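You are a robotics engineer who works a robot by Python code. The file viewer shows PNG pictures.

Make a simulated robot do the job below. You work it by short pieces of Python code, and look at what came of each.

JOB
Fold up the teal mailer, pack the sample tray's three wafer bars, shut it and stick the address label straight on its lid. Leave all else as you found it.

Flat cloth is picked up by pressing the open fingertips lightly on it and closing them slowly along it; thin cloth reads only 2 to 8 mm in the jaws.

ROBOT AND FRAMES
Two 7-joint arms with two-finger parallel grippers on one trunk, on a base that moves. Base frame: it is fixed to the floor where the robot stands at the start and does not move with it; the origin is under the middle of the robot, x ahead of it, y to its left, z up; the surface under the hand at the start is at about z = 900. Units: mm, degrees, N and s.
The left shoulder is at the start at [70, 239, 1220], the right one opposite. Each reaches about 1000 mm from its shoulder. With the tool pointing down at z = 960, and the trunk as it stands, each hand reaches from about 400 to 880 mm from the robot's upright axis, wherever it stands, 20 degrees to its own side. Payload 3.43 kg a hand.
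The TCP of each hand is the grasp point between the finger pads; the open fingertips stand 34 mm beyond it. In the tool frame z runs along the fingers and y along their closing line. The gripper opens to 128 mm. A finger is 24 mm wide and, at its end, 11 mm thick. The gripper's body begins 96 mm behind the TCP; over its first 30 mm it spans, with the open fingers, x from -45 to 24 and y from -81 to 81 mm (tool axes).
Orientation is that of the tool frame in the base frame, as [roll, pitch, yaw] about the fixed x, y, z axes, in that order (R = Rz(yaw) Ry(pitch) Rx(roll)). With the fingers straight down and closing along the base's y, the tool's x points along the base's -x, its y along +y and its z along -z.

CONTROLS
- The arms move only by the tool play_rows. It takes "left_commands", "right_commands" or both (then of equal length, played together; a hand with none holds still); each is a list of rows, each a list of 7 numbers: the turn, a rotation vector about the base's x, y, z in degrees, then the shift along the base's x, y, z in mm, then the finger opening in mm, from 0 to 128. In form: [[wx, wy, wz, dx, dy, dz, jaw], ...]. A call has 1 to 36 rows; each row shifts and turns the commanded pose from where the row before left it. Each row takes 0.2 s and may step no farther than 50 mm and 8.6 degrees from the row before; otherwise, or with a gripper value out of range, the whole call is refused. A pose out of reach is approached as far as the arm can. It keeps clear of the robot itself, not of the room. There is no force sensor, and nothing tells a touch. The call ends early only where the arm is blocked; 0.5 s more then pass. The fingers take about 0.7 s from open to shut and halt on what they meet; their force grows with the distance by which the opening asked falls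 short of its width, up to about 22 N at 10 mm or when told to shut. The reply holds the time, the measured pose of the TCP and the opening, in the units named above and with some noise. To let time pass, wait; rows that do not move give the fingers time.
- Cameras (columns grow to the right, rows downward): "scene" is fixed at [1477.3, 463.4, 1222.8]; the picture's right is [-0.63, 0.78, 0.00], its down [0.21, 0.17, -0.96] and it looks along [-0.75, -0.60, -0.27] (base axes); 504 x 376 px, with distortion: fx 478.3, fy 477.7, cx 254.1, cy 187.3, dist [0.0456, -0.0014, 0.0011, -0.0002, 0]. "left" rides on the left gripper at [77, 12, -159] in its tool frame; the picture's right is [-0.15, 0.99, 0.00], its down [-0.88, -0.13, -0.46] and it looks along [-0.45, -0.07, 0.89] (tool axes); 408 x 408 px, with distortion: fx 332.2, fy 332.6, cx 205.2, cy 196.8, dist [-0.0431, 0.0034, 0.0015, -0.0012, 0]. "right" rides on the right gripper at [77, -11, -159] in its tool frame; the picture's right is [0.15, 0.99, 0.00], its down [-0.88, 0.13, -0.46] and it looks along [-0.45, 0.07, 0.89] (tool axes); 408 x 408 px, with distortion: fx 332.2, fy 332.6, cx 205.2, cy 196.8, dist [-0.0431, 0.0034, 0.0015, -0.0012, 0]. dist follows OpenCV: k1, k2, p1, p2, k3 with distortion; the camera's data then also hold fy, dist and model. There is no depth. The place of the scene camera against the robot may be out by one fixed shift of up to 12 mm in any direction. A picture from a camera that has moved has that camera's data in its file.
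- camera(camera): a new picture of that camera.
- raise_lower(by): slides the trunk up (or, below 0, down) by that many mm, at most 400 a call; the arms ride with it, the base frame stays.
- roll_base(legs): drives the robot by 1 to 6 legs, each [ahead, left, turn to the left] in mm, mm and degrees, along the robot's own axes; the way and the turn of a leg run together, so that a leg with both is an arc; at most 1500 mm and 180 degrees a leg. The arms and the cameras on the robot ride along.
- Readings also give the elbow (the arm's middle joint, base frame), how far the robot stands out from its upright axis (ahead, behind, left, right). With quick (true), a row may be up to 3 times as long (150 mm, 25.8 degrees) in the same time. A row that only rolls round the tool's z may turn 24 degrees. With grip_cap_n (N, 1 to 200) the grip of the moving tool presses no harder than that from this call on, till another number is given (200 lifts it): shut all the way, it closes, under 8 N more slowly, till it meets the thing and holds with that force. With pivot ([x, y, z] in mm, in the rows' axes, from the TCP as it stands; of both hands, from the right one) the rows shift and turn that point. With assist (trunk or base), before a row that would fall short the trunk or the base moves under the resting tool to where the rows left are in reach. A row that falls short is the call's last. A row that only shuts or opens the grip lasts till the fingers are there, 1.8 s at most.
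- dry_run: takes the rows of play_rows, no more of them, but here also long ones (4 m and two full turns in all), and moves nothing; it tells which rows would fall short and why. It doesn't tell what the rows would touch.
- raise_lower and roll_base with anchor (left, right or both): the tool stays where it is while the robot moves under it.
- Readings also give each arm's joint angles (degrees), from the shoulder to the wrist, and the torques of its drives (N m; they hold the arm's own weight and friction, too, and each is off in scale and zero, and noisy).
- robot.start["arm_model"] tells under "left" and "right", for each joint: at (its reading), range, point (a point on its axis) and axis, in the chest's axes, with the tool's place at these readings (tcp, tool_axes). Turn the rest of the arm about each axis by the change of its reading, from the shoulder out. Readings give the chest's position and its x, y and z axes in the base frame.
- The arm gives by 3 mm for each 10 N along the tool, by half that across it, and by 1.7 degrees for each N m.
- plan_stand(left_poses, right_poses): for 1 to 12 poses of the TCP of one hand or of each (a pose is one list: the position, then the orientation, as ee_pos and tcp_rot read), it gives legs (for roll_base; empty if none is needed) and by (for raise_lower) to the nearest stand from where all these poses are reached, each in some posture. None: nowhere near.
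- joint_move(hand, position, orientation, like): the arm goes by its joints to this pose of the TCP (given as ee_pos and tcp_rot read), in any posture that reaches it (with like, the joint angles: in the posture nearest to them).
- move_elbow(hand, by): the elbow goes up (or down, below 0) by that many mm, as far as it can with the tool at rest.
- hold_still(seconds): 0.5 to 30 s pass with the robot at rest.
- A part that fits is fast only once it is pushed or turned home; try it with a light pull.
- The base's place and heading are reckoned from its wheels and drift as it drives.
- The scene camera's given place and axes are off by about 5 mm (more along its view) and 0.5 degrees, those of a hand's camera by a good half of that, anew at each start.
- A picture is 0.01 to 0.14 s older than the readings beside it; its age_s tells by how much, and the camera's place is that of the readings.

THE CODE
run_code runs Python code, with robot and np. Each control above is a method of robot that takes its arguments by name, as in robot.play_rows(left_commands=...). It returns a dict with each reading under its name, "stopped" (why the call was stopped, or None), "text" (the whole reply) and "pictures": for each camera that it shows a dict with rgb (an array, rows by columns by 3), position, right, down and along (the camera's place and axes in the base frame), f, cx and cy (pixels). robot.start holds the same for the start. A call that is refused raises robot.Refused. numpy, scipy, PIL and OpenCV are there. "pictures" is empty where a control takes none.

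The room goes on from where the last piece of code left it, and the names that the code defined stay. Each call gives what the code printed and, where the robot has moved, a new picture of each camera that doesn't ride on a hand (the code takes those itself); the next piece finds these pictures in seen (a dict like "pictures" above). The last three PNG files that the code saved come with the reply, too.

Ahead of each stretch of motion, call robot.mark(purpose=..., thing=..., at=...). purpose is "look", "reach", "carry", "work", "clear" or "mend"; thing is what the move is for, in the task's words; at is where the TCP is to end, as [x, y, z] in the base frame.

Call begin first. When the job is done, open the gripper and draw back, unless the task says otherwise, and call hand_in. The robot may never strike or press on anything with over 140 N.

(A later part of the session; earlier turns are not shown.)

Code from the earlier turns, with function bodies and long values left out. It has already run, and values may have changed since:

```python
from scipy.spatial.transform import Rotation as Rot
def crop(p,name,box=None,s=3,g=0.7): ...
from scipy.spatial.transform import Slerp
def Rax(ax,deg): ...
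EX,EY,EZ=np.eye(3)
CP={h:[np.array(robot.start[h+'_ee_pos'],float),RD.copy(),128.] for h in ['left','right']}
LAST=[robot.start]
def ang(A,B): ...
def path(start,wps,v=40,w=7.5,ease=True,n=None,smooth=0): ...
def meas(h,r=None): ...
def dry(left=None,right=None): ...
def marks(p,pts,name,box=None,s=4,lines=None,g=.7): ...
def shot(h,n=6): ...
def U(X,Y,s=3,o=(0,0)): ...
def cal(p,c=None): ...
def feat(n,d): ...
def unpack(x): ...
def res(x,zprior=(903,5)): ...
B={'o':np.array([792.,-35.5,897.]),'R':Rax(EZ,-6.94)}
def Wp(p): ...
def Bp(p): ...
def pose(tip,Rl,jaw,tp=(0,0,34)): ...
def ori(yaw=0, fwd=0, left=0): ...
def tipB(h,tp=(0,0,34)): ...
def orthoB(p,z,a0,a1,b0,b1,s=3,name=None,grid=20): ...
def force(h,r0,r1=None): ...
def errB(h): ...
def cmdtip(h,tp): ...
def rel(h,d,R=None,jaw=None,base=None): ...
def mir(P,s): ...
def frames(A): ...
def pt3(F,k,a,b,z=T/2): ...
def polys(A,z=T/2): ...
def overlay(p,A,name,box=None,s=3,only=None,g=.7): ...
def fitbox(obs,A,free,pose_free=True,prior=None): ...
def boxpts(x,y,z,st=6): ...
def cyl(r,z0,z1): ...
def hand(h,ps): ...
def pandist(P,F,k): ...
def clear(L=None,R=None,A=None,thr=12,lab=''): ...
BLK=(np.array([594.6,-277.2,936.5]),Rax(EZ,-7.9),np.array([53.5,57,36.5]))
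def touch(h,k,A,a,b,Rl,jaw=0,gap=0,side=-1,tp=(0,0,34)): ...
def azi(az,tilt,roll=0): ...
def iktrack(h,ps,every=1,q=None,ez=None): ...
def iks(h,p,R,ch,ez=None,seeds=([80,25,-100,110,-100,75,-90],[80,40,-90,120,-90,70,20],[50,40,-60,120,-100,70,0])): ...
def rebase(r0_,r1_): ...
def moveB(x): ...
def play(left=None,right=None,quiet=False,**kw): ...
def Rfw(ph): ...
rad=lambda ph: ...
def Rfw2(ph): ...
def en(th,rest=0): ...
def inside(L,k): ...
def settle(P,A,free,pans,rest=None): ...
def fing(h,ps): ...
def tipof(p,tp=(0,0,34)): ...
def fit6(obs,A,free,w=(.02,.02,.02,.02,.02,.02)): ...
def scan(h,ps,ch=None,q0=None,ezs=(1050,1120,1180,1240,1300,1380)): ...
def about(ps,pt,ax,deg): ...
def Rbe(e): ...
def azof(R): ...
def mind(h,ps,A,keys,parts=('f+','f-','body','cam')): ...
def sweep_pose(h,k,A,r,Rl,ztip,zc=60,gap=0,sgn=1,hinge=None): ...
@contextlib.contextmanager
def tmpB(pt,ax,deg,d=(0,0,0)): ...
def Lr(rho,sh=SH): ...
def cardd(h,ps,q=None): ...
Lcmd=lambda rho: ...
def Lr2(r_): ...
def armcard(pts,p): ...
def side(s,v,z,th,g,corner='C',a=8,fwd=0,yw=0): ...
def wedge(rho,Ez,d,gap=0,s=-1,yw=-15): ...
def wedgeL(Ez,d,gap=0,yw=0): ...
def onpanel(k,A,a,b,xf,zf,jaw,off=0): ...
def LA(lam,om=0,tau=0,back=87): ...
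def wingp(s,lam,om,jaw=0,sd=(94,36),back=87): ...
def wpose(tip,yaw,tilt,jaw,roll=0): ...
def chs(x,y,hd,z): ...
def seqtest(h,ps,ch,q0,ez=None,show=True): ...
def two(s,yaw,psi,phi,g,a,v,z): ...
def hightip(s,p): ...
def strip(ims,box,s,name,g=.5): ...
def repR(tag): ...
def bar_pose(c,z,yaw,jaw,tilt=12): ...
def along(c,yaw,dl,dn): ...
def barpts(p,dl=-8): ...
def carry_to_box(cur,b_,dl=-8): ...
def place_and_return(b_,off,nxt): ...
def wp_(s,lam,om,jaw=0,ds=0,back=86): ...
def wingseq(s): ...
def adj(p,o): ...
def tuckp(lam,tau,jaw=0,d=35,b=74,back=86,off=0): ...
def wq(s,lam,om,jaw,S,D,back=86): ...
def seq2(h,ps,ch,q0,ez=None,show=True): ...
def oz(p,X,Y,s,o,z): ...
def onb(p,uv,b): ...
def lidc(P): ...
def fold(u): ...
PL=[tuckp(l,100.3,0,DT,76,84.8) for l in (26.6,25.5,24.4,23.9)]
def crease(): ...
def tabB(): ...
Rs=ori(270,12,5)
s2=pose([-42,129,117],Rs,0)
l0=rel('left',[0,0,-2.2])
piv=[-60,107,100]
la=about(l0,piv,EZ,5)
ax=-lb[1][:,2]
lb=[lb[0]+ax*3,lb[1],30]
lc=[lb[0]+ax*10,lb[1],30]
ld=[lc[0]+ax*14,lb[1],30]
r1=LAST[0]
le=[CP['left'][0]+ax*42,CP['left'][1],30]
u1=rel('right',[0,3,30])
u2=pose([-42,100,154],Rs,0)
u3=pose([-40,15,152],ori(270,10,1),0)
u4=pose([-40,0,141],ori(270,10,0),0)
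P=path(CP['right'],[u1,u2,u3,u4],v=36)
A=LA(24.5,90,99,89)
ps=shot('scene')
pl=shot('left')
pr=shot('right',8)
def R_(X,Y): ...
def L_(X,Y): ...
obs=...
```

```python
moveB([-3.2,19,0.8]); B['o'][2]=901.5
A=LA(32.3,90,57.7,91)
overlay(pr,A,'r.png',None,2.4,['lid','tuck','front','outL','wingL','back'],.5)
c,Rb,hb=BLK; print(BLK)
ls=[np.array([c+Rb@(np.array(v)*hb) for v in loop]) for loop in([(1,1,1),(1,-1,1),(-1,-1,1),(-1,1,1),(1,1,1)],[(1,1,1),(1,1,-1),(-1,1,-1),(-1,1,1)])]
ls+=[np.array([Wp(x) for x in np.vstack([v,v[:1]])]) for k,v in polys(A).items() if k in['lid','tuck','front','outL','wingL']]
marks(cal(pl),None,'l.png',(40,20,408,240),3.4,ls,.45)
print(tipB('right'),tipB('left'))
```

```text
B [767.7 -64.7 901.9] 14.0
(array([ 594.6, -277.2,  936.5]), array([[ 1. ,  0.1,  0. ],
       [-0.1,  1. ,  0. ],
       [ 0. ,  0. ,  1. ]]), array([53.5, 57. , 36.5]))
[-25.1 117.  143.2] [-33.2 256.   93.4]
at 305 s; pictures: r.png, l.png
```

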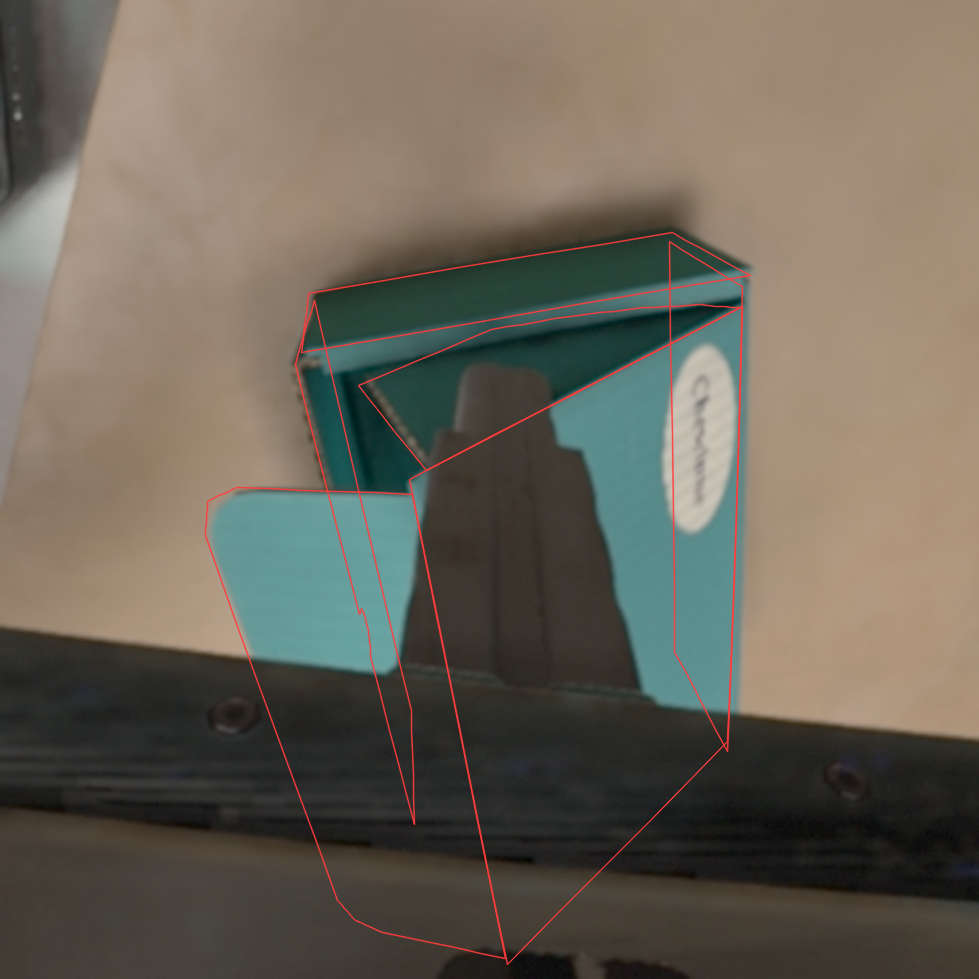

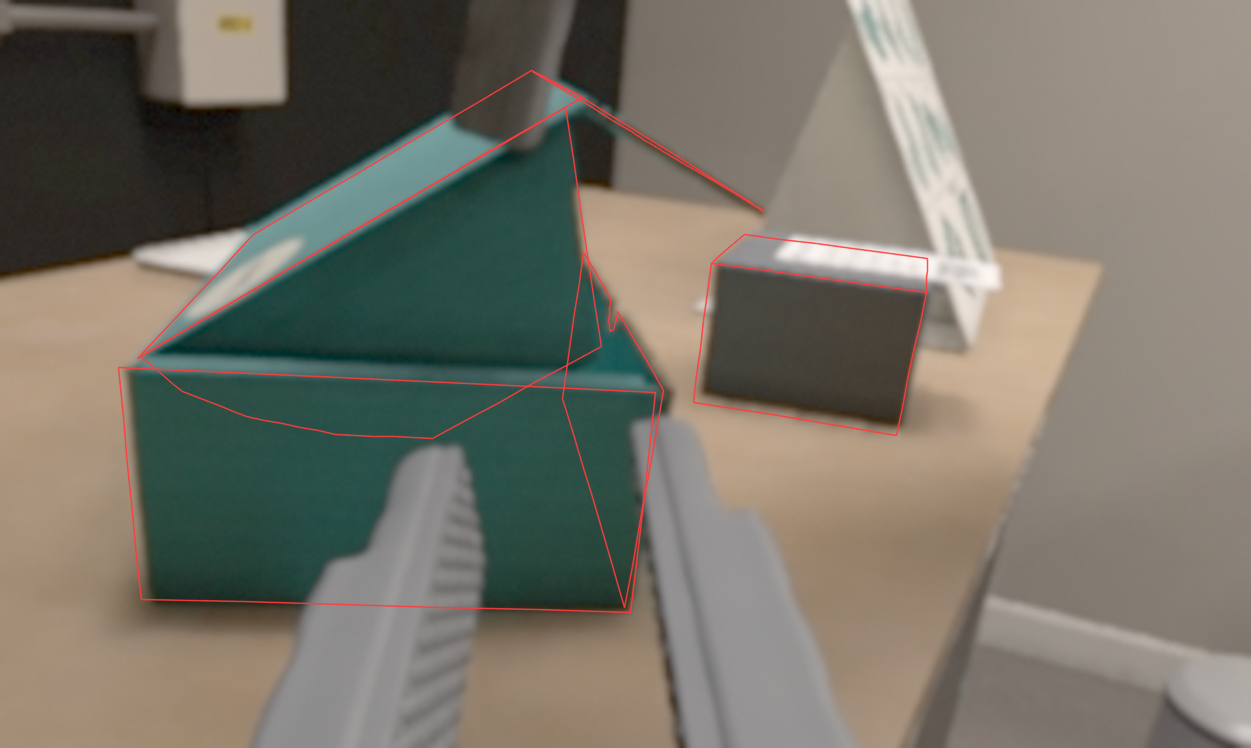

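```python
HH=np.array([76.,75.8])
def geo(lam,tau,d=40,sb=25,cl=(0,0)):
    l=np.radians(lam);p=np.radians(tau-lam)
    C=HH+148.5*np.array([-np.cos(l),np.sin(l)]);t=np.array([-np.cos(p),-np.sin(p)]);n=np.array([-np.sin(p),np.cos(p)]);m=np.array([np.sin(l),np.cos(l)])
    return C+t*d+n*(1.5+cl[0]), C+sb*np.array([np.cos(l),-np.sin(l)])+m*(1.5+cl[1]), C, C+t*68
def strad(P1,P2,b=35,tilt=0):
    v=P2-P1;g=np.linalg.norm(v);v=v/g;x=np.array([-v[1],v[0]]);mid=(P1+P2)/2+12*x
    X=np.array([x[0],0,x[1]]);Z=np.array([0,-1.,0]);R=np.c_[X,np.cross(Z,X),Z]
    return pose([mid[0],b,mid[1]],Rax(EX,tilt)@R,g)
for lam,tau in[(35,58),(33,75),(31,90),(29,105),(26,105),(22,104)]:
    P1,P2,C,E=geo(lam,tau);v=P2-P1;print(lam,tau,P1.round(1),P2.round(1),'g',np.linalg.norm(v).round(1),'phi',np.degrees(np.arctan2(v[1],v[0])).round(),'end',E.round(1))
P1,P2,_,_=geo(36,58,cl=(10,10)); lpre=strad(P1,P2,138)
Rb=ori(180,18,3)
b1=rel('right',[2,10,2]);sl=Slerp([0,1],Rot.from_matrix([b1[1],B['R']@Rb]))
def mixp(tip,u,j): R=sl(u).as_matrix(); return [Wp(tip)-R[:,2]*34,R,j]
b2=mixp([20,122,158],.25,10);b3=mixp([85,70,135],.7,60);b4=pose([104,36,92],Rb,100);b5=pose([99.5,35,56],Rb,100)
PRr=path(CP['right'],[b1,b2,b3,b4,b5],v=36,w=8)
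PLl=[CP['left']]*4+path(CP['left'],[lpre],n=len(PRr)-4)
A=LA(37,90,58,91)
print([int(mind('right',p,A,['lid','tuck','wingL','outL','back'])) for p in PRr])
for l,r_ in list(zip(PLl,PRr))[::2]+[(PLl[-1],PRr[-1])]: clear(l,r_,A,8)
iktrack('right',PRr,4);q=iktrack('left',PLl,5)
seq=[strad(*geo(l,t)[:2]) for l,t in[(35,58),(33,75),(31,90),(29,105),(26,105),(22,104)]]
iktrack('left',seq,1,q)
for p,(l,t) in zip(seq,[(35,58),(33,75),(31,90),(29,105),(26,105),(22,104)]): clear(p,b5,LA(l,90,t,90.5),6,str(l))
r=dry(PLl,PRr)
```

```text
35 58 [-83.1 146.7] [-24.3 147.9] g 58.8 phi 1.0 end [-108.2  134.4]
33 75 [-79.3 131. ] [-26.8 144.3] g 54.2 phi 14.0 end [-99.1 111.2]
31 90 [-73.2 118.8] [-29.1 140.7] g 49.2 phi 26.0 end [-86.3  94. ]
29 105 [-65.  109.3] [-31.3 137. ] g 43.6 phi 39.0 end [-70.3  81.8]
26 105 [-66.6 101.9] [-34.3 131.3] g 43.6 phi 42.0 end [-70.4  74.1]
22 104 [-68.7  92. ] [-37.9 123.5] g 44.0 phi 46.0 end [-71.2  64.1]
[4, 8, 17, 19, 20, 23, 28, 29, 24, 22, 11, 3]
 r.f+-lid:5 r.f+-wingL:4 r.f--lid:6 r.f--wingL:5 hands:117
 hands:123
 hands:128
 hands:117
 hands:97
 hands:59
 r.f+-back:4 r.f+-lid:4 r.f--back:4 r.f--lid:4 hands:48
r 0 e0 [ 105    4 -119   77  -78   63  -21] [ 498 -208 1430]
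r 4 e0 [ 101    4 -116   63  -75   62   -3] [ 504 -206 1401]
r 8 e0 [  95    5 -115   51  -76   58   17] [ 508 -210 1357]
r 11 e0 [  89    5 -115   49  -79   53   27] [ 508 -215 1318]
l 0 e0 [ 36  42 -48  75 -29  58 -90] [ 324  549 1075]
l 5 e0 [ 36  41 -49  79 -31  52 -89] [ 326  547 1074]
l 10 e0 [ 40  39 -52  91 -39  35 -86] [ 349  529 1079]
l 11 e0 [ 40  38 -53  92 -39  34 -86] [ 353  527 1080]
l 0 e0 [ 45  27 -58  85 -44  29 -86] [ 396  450 1067]
l 1 e0 [ 42  26 -55  84 -48  31 -98] [ 387  442 1053]
l 2 e0 [  40   24  -51   83  -52   33 -109] [ 379  434 1042]
l 3 e0 [  38   23  -48   82  -55   35 -121] [ 372  424 1031]
l 4 e0 [  37   22  -47   82  -56   36 -125] [ 367  421 1025]
l 5 e0 [  36   22  -46   81  -56   36 -129] [ 362  417 1019]
35 l.f+-tuck:1 l.f--lid:1 l.f--wingL:2 r.f+-back:3 r.f+-lid:4 r.f--back:3 r.f--lid:4 hands:27
33 l.f+-tuck:0 l.f--lid:1 l.f--wingL:2 r.f+-back:3 r.f+-lid:4 r.f--back:3 r.f--lid:4 hands:35
31 l.f+-tuck:0 l.f--lid:1 l.f--wingL:2 r.f+-back:3 r.f+-lid:4 r.f--back:3 r.f--lid:4 hands:41
29 l.f+-tuck:0 l.f--lid:1 l.f--wingL:2 r.f+-back:3 r.f+-lid:4 r.f--back:3 r.f--lid:4 hands:45
26 l.f+-tuck:0 l.f--lid:1 l.f--wingL:2 r.f+-back:3 r.f+-lid:4 r.f--back:3 r.f--lid:4 hands:50
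22 l.f+-front:4 l.f+-tuck:0 l.f+-outL:5 l.f--lid:1 l.f--wingL:2 r.f+-back:3 r.f+-lid:4 r.f--back:3 r.f--lid:4 hands:57
every row is in reach
at 305 s; pictures: scene
```

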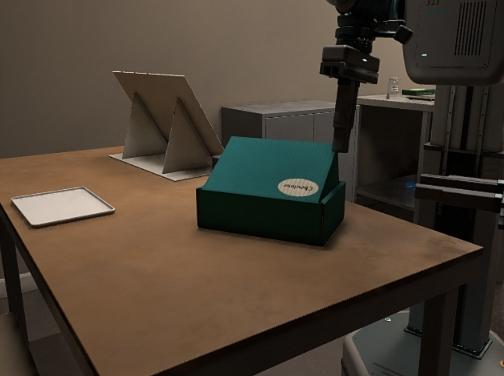

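```python
b4=pose([107,36,92],Rb,100);b5=pose([103,35,58],Rb,100)
PRr=path(CP['right'],[b1,b2,b3,b4,b5],v=36,w=8)
PLl=[CP['left']]*4+path(CP['left'],[lpre],n=len(PRr)-4)
robot.mark(purpose='mend',thing='back wall and tuck flap of the mailer, to tuck the lid in again',at=b5[0].round().tolist())
play(left=PLl,right=PRr)
print(tipB('right'),tipB('left'))
ps=shot('scene');pl=shot('left');pr=shot('right',8)
A=LA(34,90,57.7,90.5)
overlay(pr,A,'r.png',None,2.4,['lid','back','outL','outR'],.5)
overlay(pl,A,'l.png',None,2.6,['lid','tuck','front','outL','wingL'],.45)
overlay(ps,A,'s.png',(140,60,480,280),3.4,['lid','back','outL','tuck'],.5)
```

```text
left pos [ 676.3   90.2 1070.7] err [-0.1  0.4 -1. ] rot err [-0.2  0.  -0.1] gap 68.7 q [ 40  39 -52  93 -40  34 -85] elbow [ 347  525 1077]
right pos [848.7 -10.9 991.9] err [-0.7 -0.8  0.1] rot err [-0.1  0.2  0.3] gap 99.6 q [  93    4 -123   50  -71   50   26] elbow [ 506 -214 1335]
clock 307.8 stopped None chest [23.8, 53.1, 1334.0]
[102.   34.4  58.1] [-51.3 138.5 169.3]
at 308 s; pictures: scene, r.png, l.png, s.png
```

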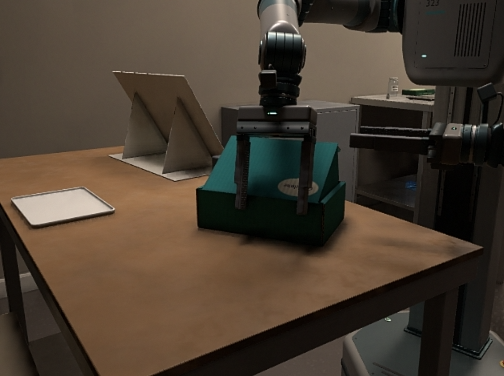

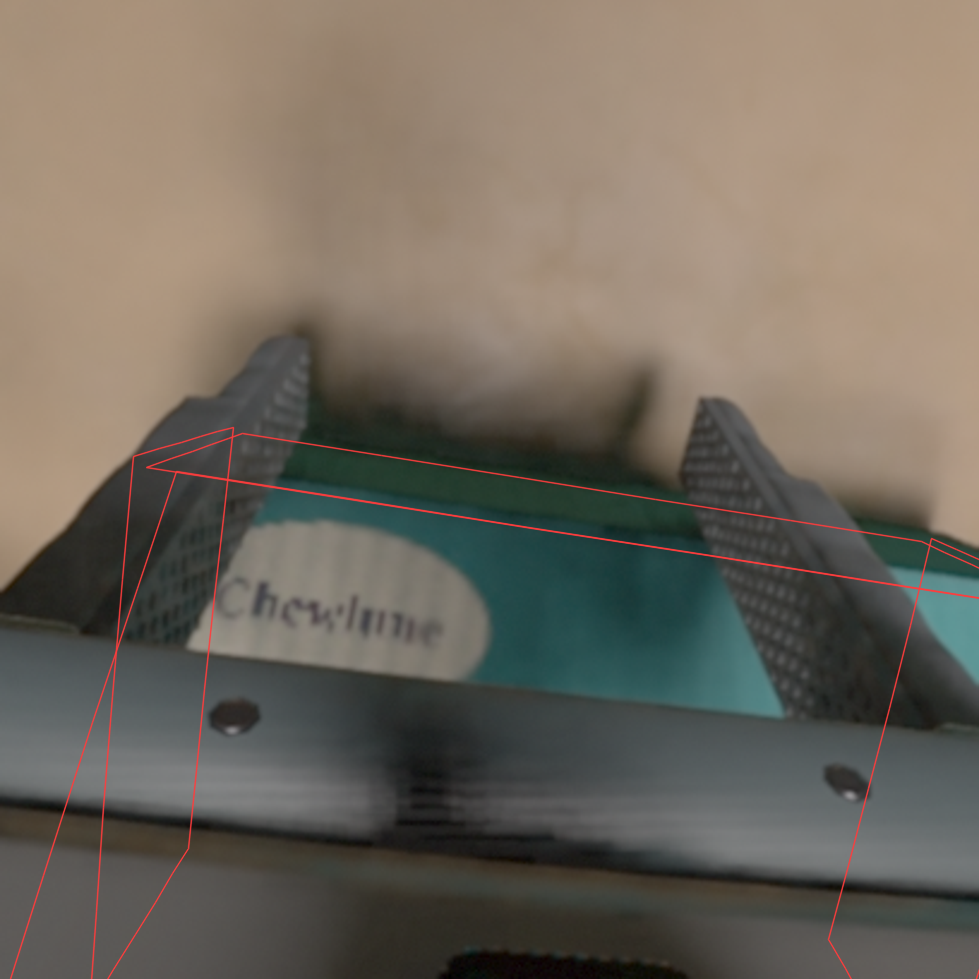

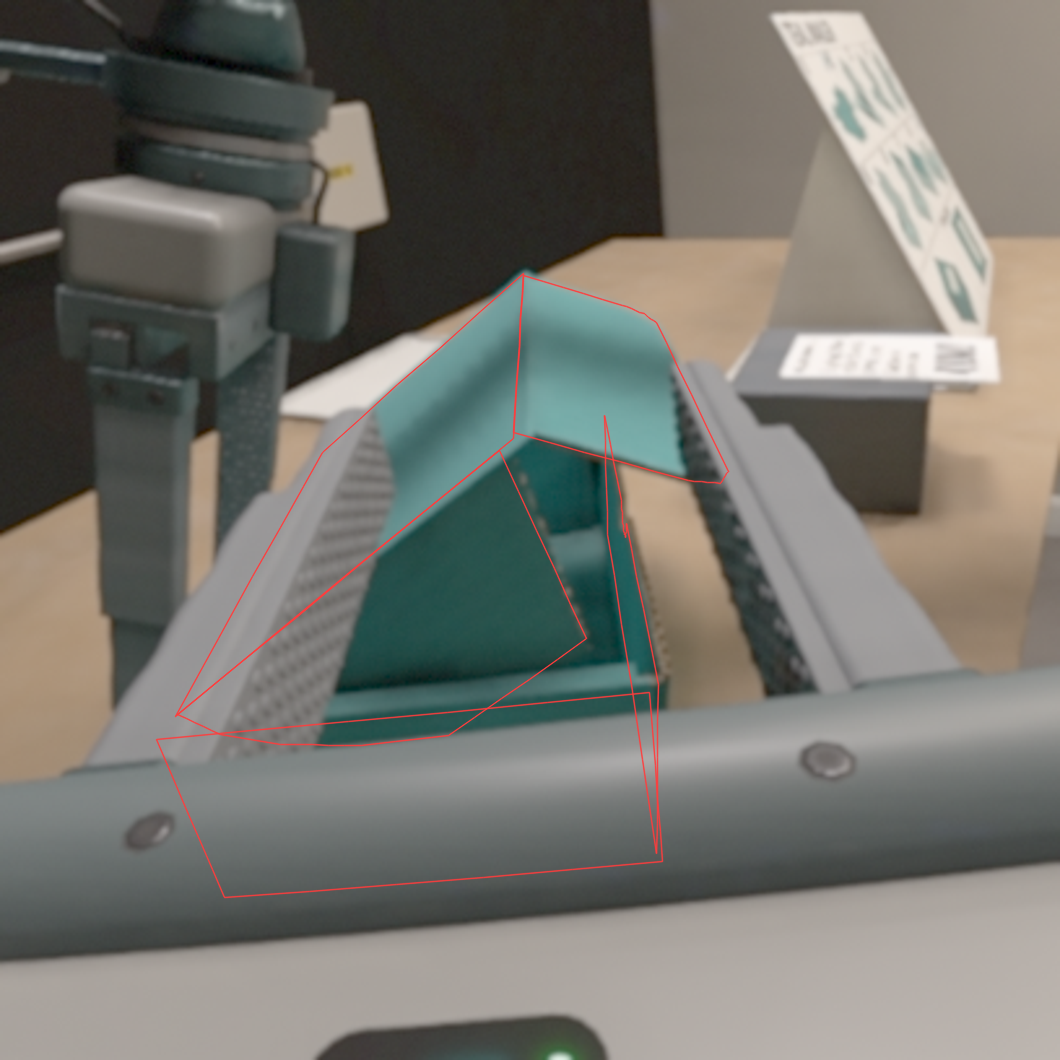

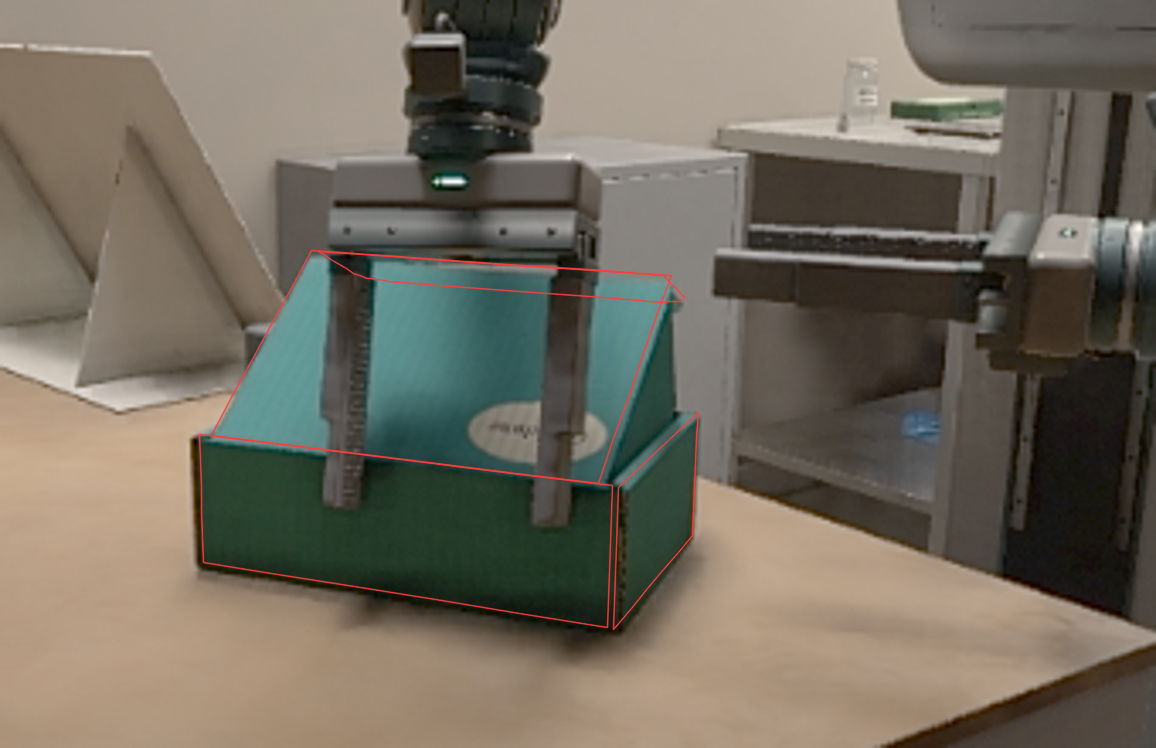

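```python
for z in(77.5,):
    print('hinge',[oz(pr,X,Y,2.4,(0,0),901.5+z)[0].round(1) for X,Y in((285,481),(680,533),(900,567),(975,577))])
print('bottom',[oz(pr,X,Y,2.4,(0,0),900)[0].round(1) for X,Y in((320,432),(600,477),(930,527))])
print('crease L',onb(pl,U(533,431,2.6,(0,0)),109),'R',onb(pl,U(526,269,2.6,(0,0)),-111),'rim L',onb(pl,U(668,678,2.6,(0,0)),115),'side',onb(pl,U(640,690,2.6,(0,0)),120),'rim R',onb(pl,U(607,415,2.6,(0,0)),-116),'tuck',onb(pl,U(680,476,2.6,(0,0)),104))
crop(pl,'l.png',(130,80,330,290),5.5,.5)
```

```text
hinge [array([78.1, 82.5, 77.5]), array([ 80.6, -13.3,  77.5]), array([ 80.7, -68.7,  77.5]), array([ 81.2, -88.1,  77.5])]
bottom [array([80.6, 91.7, -1.5]), array([80.4, -4. , -1.5]), array([  81.4, -120.5,   -1.5])]
crease L [-52.9 109.  159.7] R [ -48.8 -111.   159.9] rim L [-84.5 115.   75.7] side [-75.3 120.   76.2] rim R [ -82.6 -116.    75.2] tuck [-92.8 104.  138.8]
at 308 s; pictures: l.png
```

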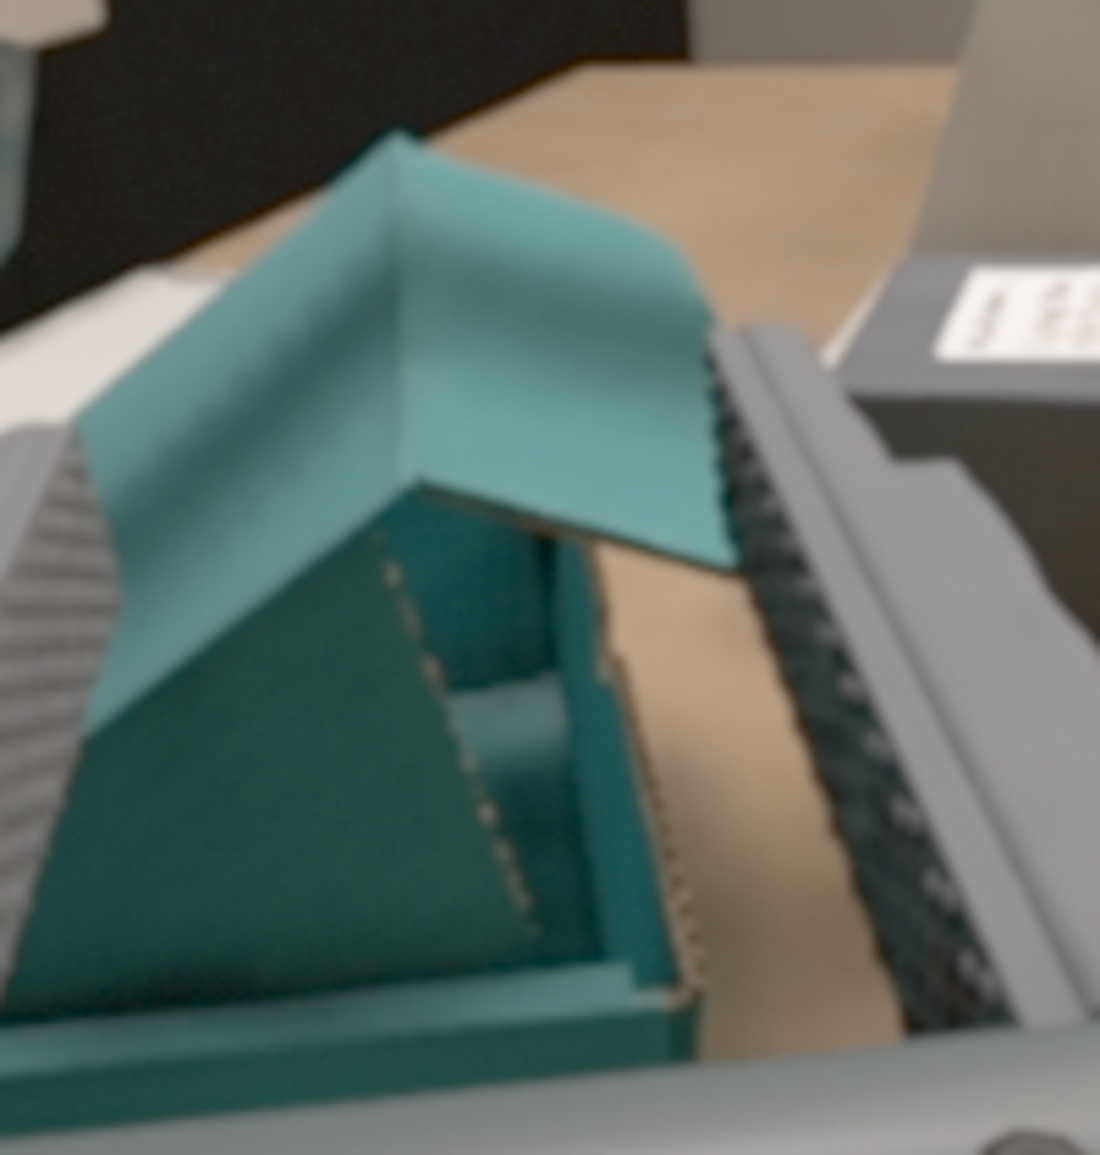

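```python
moveB([-0.5,-1,0.9])
from scipy.optimize import brentq
G=47
def st(lam,tau,cl=(0,0),b=35,d=40):
    f=lambda sb:np.linalg.norm(np.subtract(*geo(lam,tau,d,sb,cl)[:2]))-G
    sb=brentq(f,-15,60); P1,P2,_,_=geo(lam,tau,d,sb,cl); p=strad(P1,P2,b); p[2]=G; return p
b6=pose([97,35,56],Rb,100)
e0=st(34,60,(9,9),120);e0[2]=58;e1=st(34,60,(7,8),40)
PL=path(CP['left'],[e0,e1],v=34)[:-1]+[e1]+[st(l,t,c) for l,t,c in[(33.6,63,(1,6)),(33.3,70,(0,5)),(32.8,78,(0,4)),(32,86,(0,3)),(31.2,93,(0,2)),(30.3,100,(0,1.5)),(29.7,104,(0,1)),(29.5,105.5,(0,1))]]
A=LA(34,90,61,90.5)
print([int(mind('left',p,A,['lid','tuck','wingL'])) for p in PL[:6]],[round(ang(a[1],b[1]),1) for a,b in zip([CP['left']]+PL,PL)],[round(p[2]) for p in PL])
for p in PL[3::3]: clear(p,b6,A,-1)
robot.mark(purpose='work',thing='fold the tuck flap of the mailer lid in',at=PL[-1][0].round().tolist())
play(left=PL,right=path(CP['right'],[b6],n=2))
print(tipB('right'),tipB('left'))
ps=shot('scene');pl=shot('left');pr=shot('right',8)
A=LA(29.5,90,105,90.5)
overlay(pl,A,'l.png',None,2.6,['lid','tuck','front'],.45)
crop(pl,'l2.png',(60,60,330,300),4.5,.45)
overlay(ps,A,'s.png',(140,60,480,280),3.4,['lid','back','outL','tuck'],.5)
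print('hinge',[oz(pr,X,Y,2.4,(0,0),979)[0].round(1) for X,Y in((285,481),(900,567))])
```

```text
B [767.5 -65.8 901.5] 14.9
Traceback (most recent call last):
  File "code191", line 9, in <module>
    PL=path(CP['left'],[e0,e1],v=34)[:-1]+[e1]+[st(l,t,c) for l,t,c in[(33.6,63,(1,6)),(33.3,70,(0,5)),(32.8,78,(0,4)),(32,86,(0,3)),(31.2,93,(0,2)),(30.3,100,(0,1.5)),(29.7,104,(0,1)),(29.5,105.5,(0,1))]]
                                                ~~^^^^^^^
  File "code191", line 6, in st
    sb=brentq(f,-15,60); P1,P2,_,_=geo(lam,tau,d,sb,cl); p=strad(P1,P2,b); p[2]=G; return p
ValueError: f(a) and f(b) must have different signs
at 308 s; pictures: none, as the robot has not moved
```

```python
e0=rel('left',[0,0,9],base=st(34,60,(0,1),115));e1=rel('left',[0,0,7],base=st(34,60,(0,1),42))
PL=path(CP['left'],[e0,e1],v=34)[:-1]+[e1]+[st(l,t,c) for l,t,c in[(33.6,63,(0,3)),(33.3,70,(0,4)),(32.8,78,(0,4)),(32,86,(0,3)),(31.2,93,(0,2)),(30.3,100,(0,1.5)),(29.7,104,(0,1)),(29.5,105.5,(0,1))]]
A=LA(34,90,61,90.5)
cl_=[int(mind('left',p,A,['lid','tuck','wingL'])) for p in PL[:6]]
print(cl_,[round(ang(a[1],b[1]),1) for a,b in zip([CP['left']]+PL,PL)],[round(p[2]) for p in PL])
for p in PL[3::3]: clear(p,b6,A,-1)
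assert min(cl_[:4])>=4
robot.mark(purpose='work',thing='fold the tuck flap of the mailer lid in',at=PL[-1][0].round().tolist())
play(left=PL,right=path(CP['right'],[b6],n=2))
print(tipB('right'),tipB('left'))
ps=shot('scene');pl=shot('left');pr=shot('right',8)
A=LA(29.5,90,105,90.5)
overlay(pl,A,'l.png',None,2.6,['lid','tuck','front'],.45)
crop(pl,'l2.png',(60,60,330,300),4.5,.45)
overlay(ps,A,'s.png',(140,60,480,280),3.4,['lid','back','outL','tuck'],.5)
print('hinge',[oz(pr,X,Y,2.4,(0,0),979)[0].round(1) for X,Y in((285,481),(900,567))])
```

```text
Traceback (most recent call last):
  File "code192", line 2, in <module>
    PL=path(CP['left'],[e0,e1],v=34)[:-1]+[e1]+[st(l,t,c) for l,t,c in[(33.6,63,(0,3)),(33.3,70,(0,4)),(32.8,78,(0,4)),(32,86,(0,3)),(31.2,93,(0,2)),(30.3,100,(0,1.5)),(29.7,104,(0,1)),(29.5,105.5,(0,1))]]
                                                ~~^^^^^^^
  File "code191", line 6, in st
    sb=brentq(f,-15,60); P1,P2,_,_=geo(lam,tau,d,sb,cl); p=strad(P1,P2,b); p[2]=G; return p
ValueError: f(a) and f(b) must have different signs
at 308 s; pictures: none, as the robot has not moved
```

```python
def st(lam,tau,cl=(0,0),b=35,d=40):
    f=lambda sb:np.linalg.norm(np.subtract(*geo(lam,tau,d,sb,cl)[:2]))-G
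    sb=brentq(f,3,60); P1,P2,_,_=geo(lam,tau,d,sb,cl); p=strad(P1,P2,b); p[2]=G; return p
PL=path(CP['left'],[e0,e1],v=34)[:-1]+[e1]+[st(l,t,c) for l,t,c in[(33.6,63,(0,3)),(33.3,70,(0,4)),(32.8,78,(0,4)),(32,86,(0,3)),(31.2,93,(0,2)),(30.3,100,(0,1.5)),(29.7,104,(0,1)),(29.5,105.5,(0,1))]]
A=LA(34,90,61,90.5)
cl_=[int(mind('left',p,A,['lid','tuck','wingL'])) for p in PL[:6]]
print(cl_,[round(ang(a[1],b[1]),1) for a,b in zip([CP['left']]+PL,PL)],[round(p[2]) for p in PL])
for p in PL[3::3]: clear(p,b6,A,-1)
assert min(cl_[:4])>=4
robot.mark(purpose='work',thing='fold the tuck flap of the mailer lid in',at=PL[-1][0].round().tolist())
play(left=PL,right=path(CP['right'],[b6],n=2))
print(tipB('right'),tipB('left'))
ps=shot('scene');pl=shot('left');pr=shot('right',8)
A=LA(29.5,90,105,90.5)
overlay(pl,A,'l.png',None,2.6,['lid','tuck','front'],.45)
crop(pl,'l2.png',(60,60,330,300),4.5,.45)
overlay(ps,A,'s.png',(140,60,480,280),3.4,['lid','back','outL','tuck'],.5)
print('hinge',[oz(pr,X,Y,2.4,(0,0),979)[0].round(1) for X,Y in((285,481),(900,567))])
```

```text
[29, 20, 11, 8, 7, 7] [np.float64(3.4), np.float64(6.8), np.float64(6.8), np.float64(0.8), np.float64(0.0), np.float64(0.0), np.float64(6.8), np.float64(8.1), np.float64(6.1), np.float64(0.7), np.float64(1.9), np.float64(1.8), np.float64(2.1), np.float64(0.4)] [64, 56, 48, 47, 47, 47, 47, 47, 47, 47, 47, 47, 47, 47]
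 hands:54
 hands:43
 hands:43
 hands:38
left pos [ 697.2  -13.1 1036. ] err [-3.3 -0.8  1.3] rot err [-0.2 -0.3 -0.3] gap 48.2 q [  38   23  -48   83  -55   34 -115] elbow [ 366  427 1033]
right pos [841.9 -12.  989.6] err [-0.6 -0.5 -0.2] rot err [-0.1  0.2 -0.4] gap 99.8 q [  93    5 -124   52  -72   49   27] elbow [ 505 -214 1342]
clock 310.9 stopped None chest [23.7, 52.0, 1339.2]
[96.2 34.5 55.8] [-54.5  35.  134.7]
hinge [array([71.9, 82. , 77.5]), array([ 73.4, -67.7,  77.5])]
at 311 s; pictures: scene, l.png, l2.png, s.png
```

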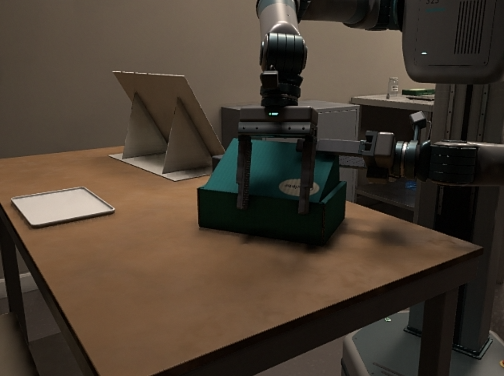

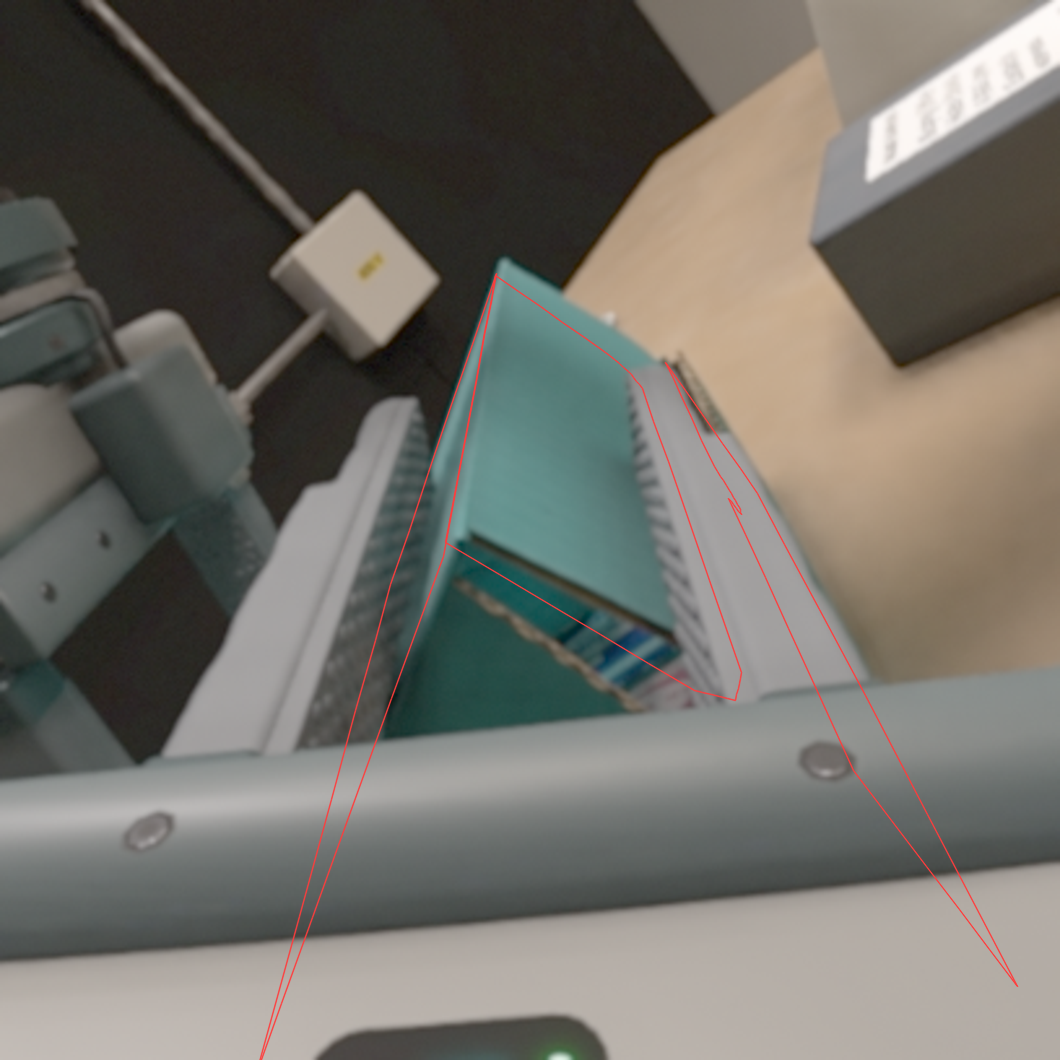

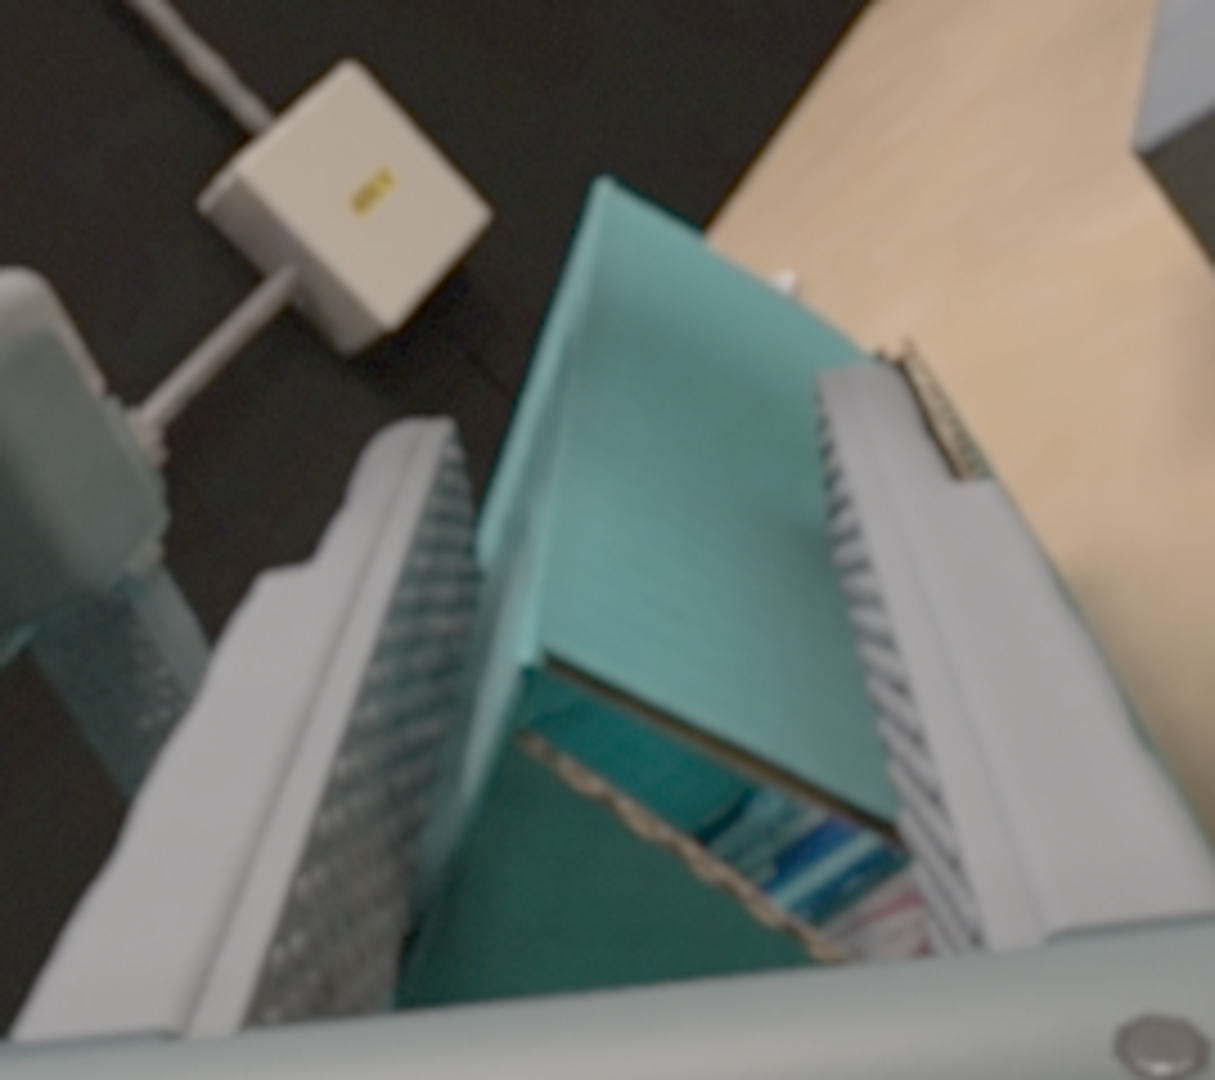

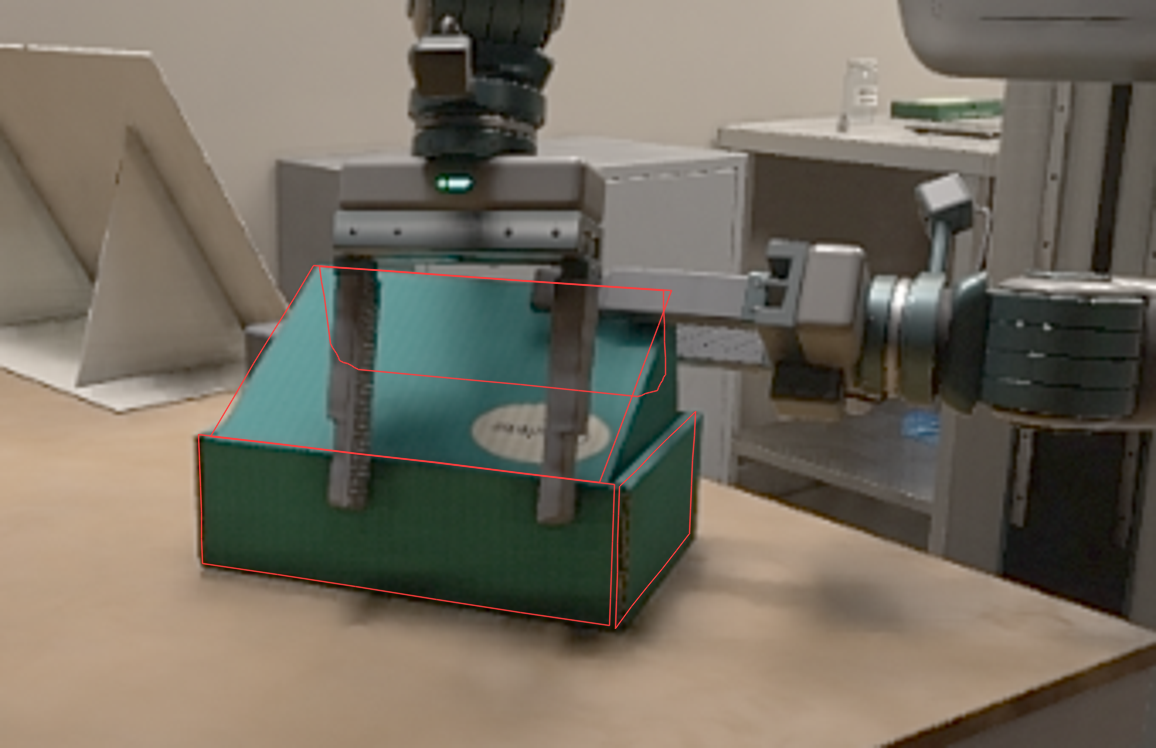

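```python
o=(60,60)
def mb(X,Y,b,p=None): return onb(p or pl,U(X,Y,4.5,o),b)
c=mb(545,651,104);t=mb(895,829,104);d=(t-c)/np.linalg.norm(t-c)
print('crease',c,'tuck pt',t,'dir',np.degrees(np.arctan2(-d[2],-d[0])),'end outer',c+d*69.5)
print('crease R',mb(603,177,-110),'rim R',mb(903,345,-116))
print('wing',mb(520,737,109),mb(840,955,109))
def zb(X,Y,z): return oz(pl,X,Y,4.5,o,901.5+z)[0]
print('rim inner',zb(955,470,75.3),zb(900,365,75.3),'outer',zb(978,470,75.3))
crop(pr,'r.png',None,2.4,.5)
```

```text
crease [-57.4 104.  147. ] tuck pt [-70.3 104.  109.6] dir 70.967528540267 end outer [-80.  104.   81.3]
crease R [ -59.4 -110.   150.6] rim R [ -86.8 -116.    74.8]
wing [-51.6 109.  143.7] [-58.6 109.  104.2]
rim inner [-84.7 -37.4  75.3] [ -84.2 -104.6   75.3] outer [-88.5 -31.   75.3]
at 311 s; pictures: r.png
```

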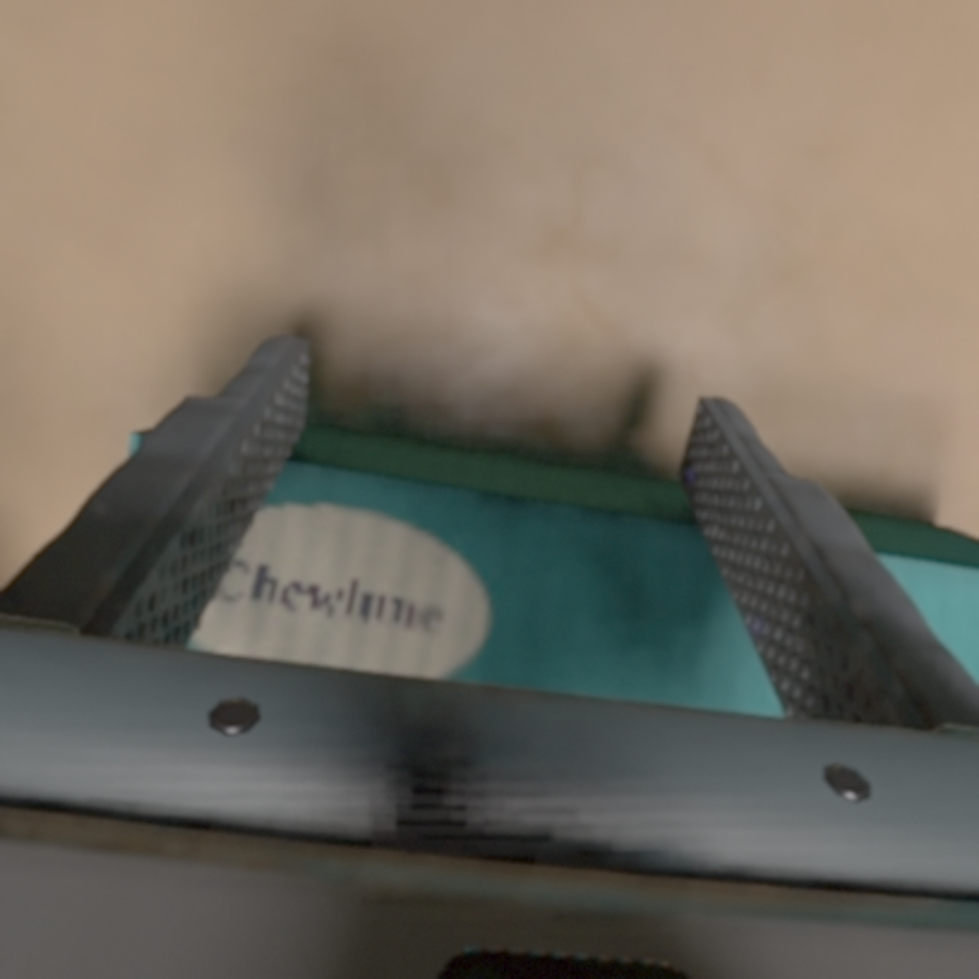

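```python
off=np.array([4.5,0,-.5])
PL=[rel('left',off*u,base=st(l,105.5,(0,.5))) for l,u in((29.3,.7),(28.5,1),(27.7,1))]
play(left=PL); print(tipB('left'),errB('left'),tipB('right'))
pl=shot('left'); crop(pl,'l2.png',(60,60,330,300),4.5,.45)
```

```text
left pos [ 699.9  -12.4 1028.2] err [-3.7 -1.  -1.7] rot err [-0.2  0.1 -0.1] gap 48.2 q [  37   23  -48   82  -55   35 -116] elbow [ 365  418 1030]
right pos [841.9 -11.9 989.6] err [-0.6 -0.4 -0.2] rot err [-0.1  0.2 -0.3] gap 99.2 q [  93    5 -124   52  -72   49   27] elbow [ 505 -214 1342]
clock 312.0 stopped None chest [23.6, 52.4, 1339.1]
[-51.6  35.  126.8] [-3.9  0.  -1.7] [96.2 34.6 55.8]
at 312 s; pictures: scene, l2.png
```

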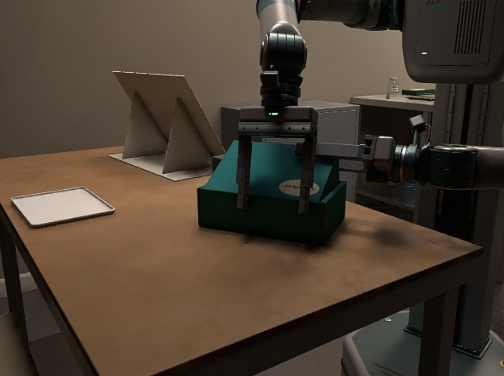

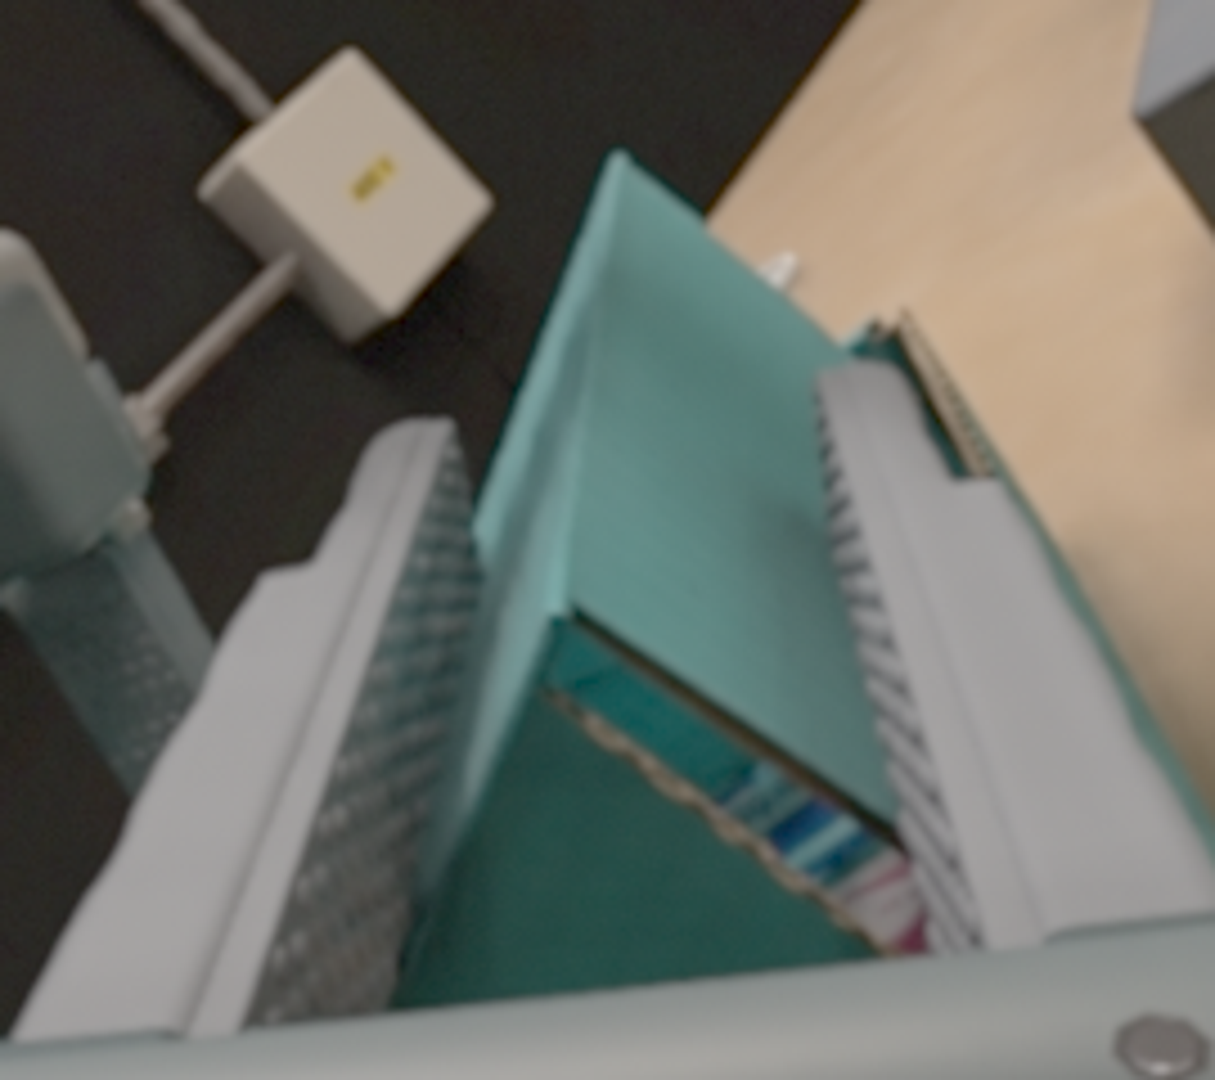

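```python
c=mb(573,604,104);t=mb(897,832,104);d=(t-c)/np.linalg.norm(t-c)
print('crease',c,'tuck pt',t,'dir',np.degrees(np.arctan2(-d[2],-d[0])),'end outer',c+d*69.5)
print('crease R',mb(620,150,-110),'rim R',mb(902,315,-116))
print('rim inner',zb(978,470,75.3),zb(900,335,75.3))
p,R=meas('left'); print([Bp(p+R@np.array([x,y,-30.])).round(1) for x,y in((-12,24),(-12,41),(-12,-24),(-12,-41),(12,-24))])
```

```text
crease [-58.7 104.  141.8] tuck pt [-66.1 104.  101.9] dir 79.41724353006238 end outer [-71.5 104.   73.5]
crease R [ -61.2 -110.   144.9] rim R [ -85.8 -116.    73. ]
rim inner [-85.  -14.   75.3] [-83.7 -98.3  75.3]
[array([-65.2,  99. , 103.6]), array([-79.5,  99. ,  94.4]), array([-24.8,  99. , 129.5]), array([-10.5,  98.9, 138.7]), array([-37.8,  99. , 149.7])]
at 312 s; pictures: none, as the robot has not moved
```

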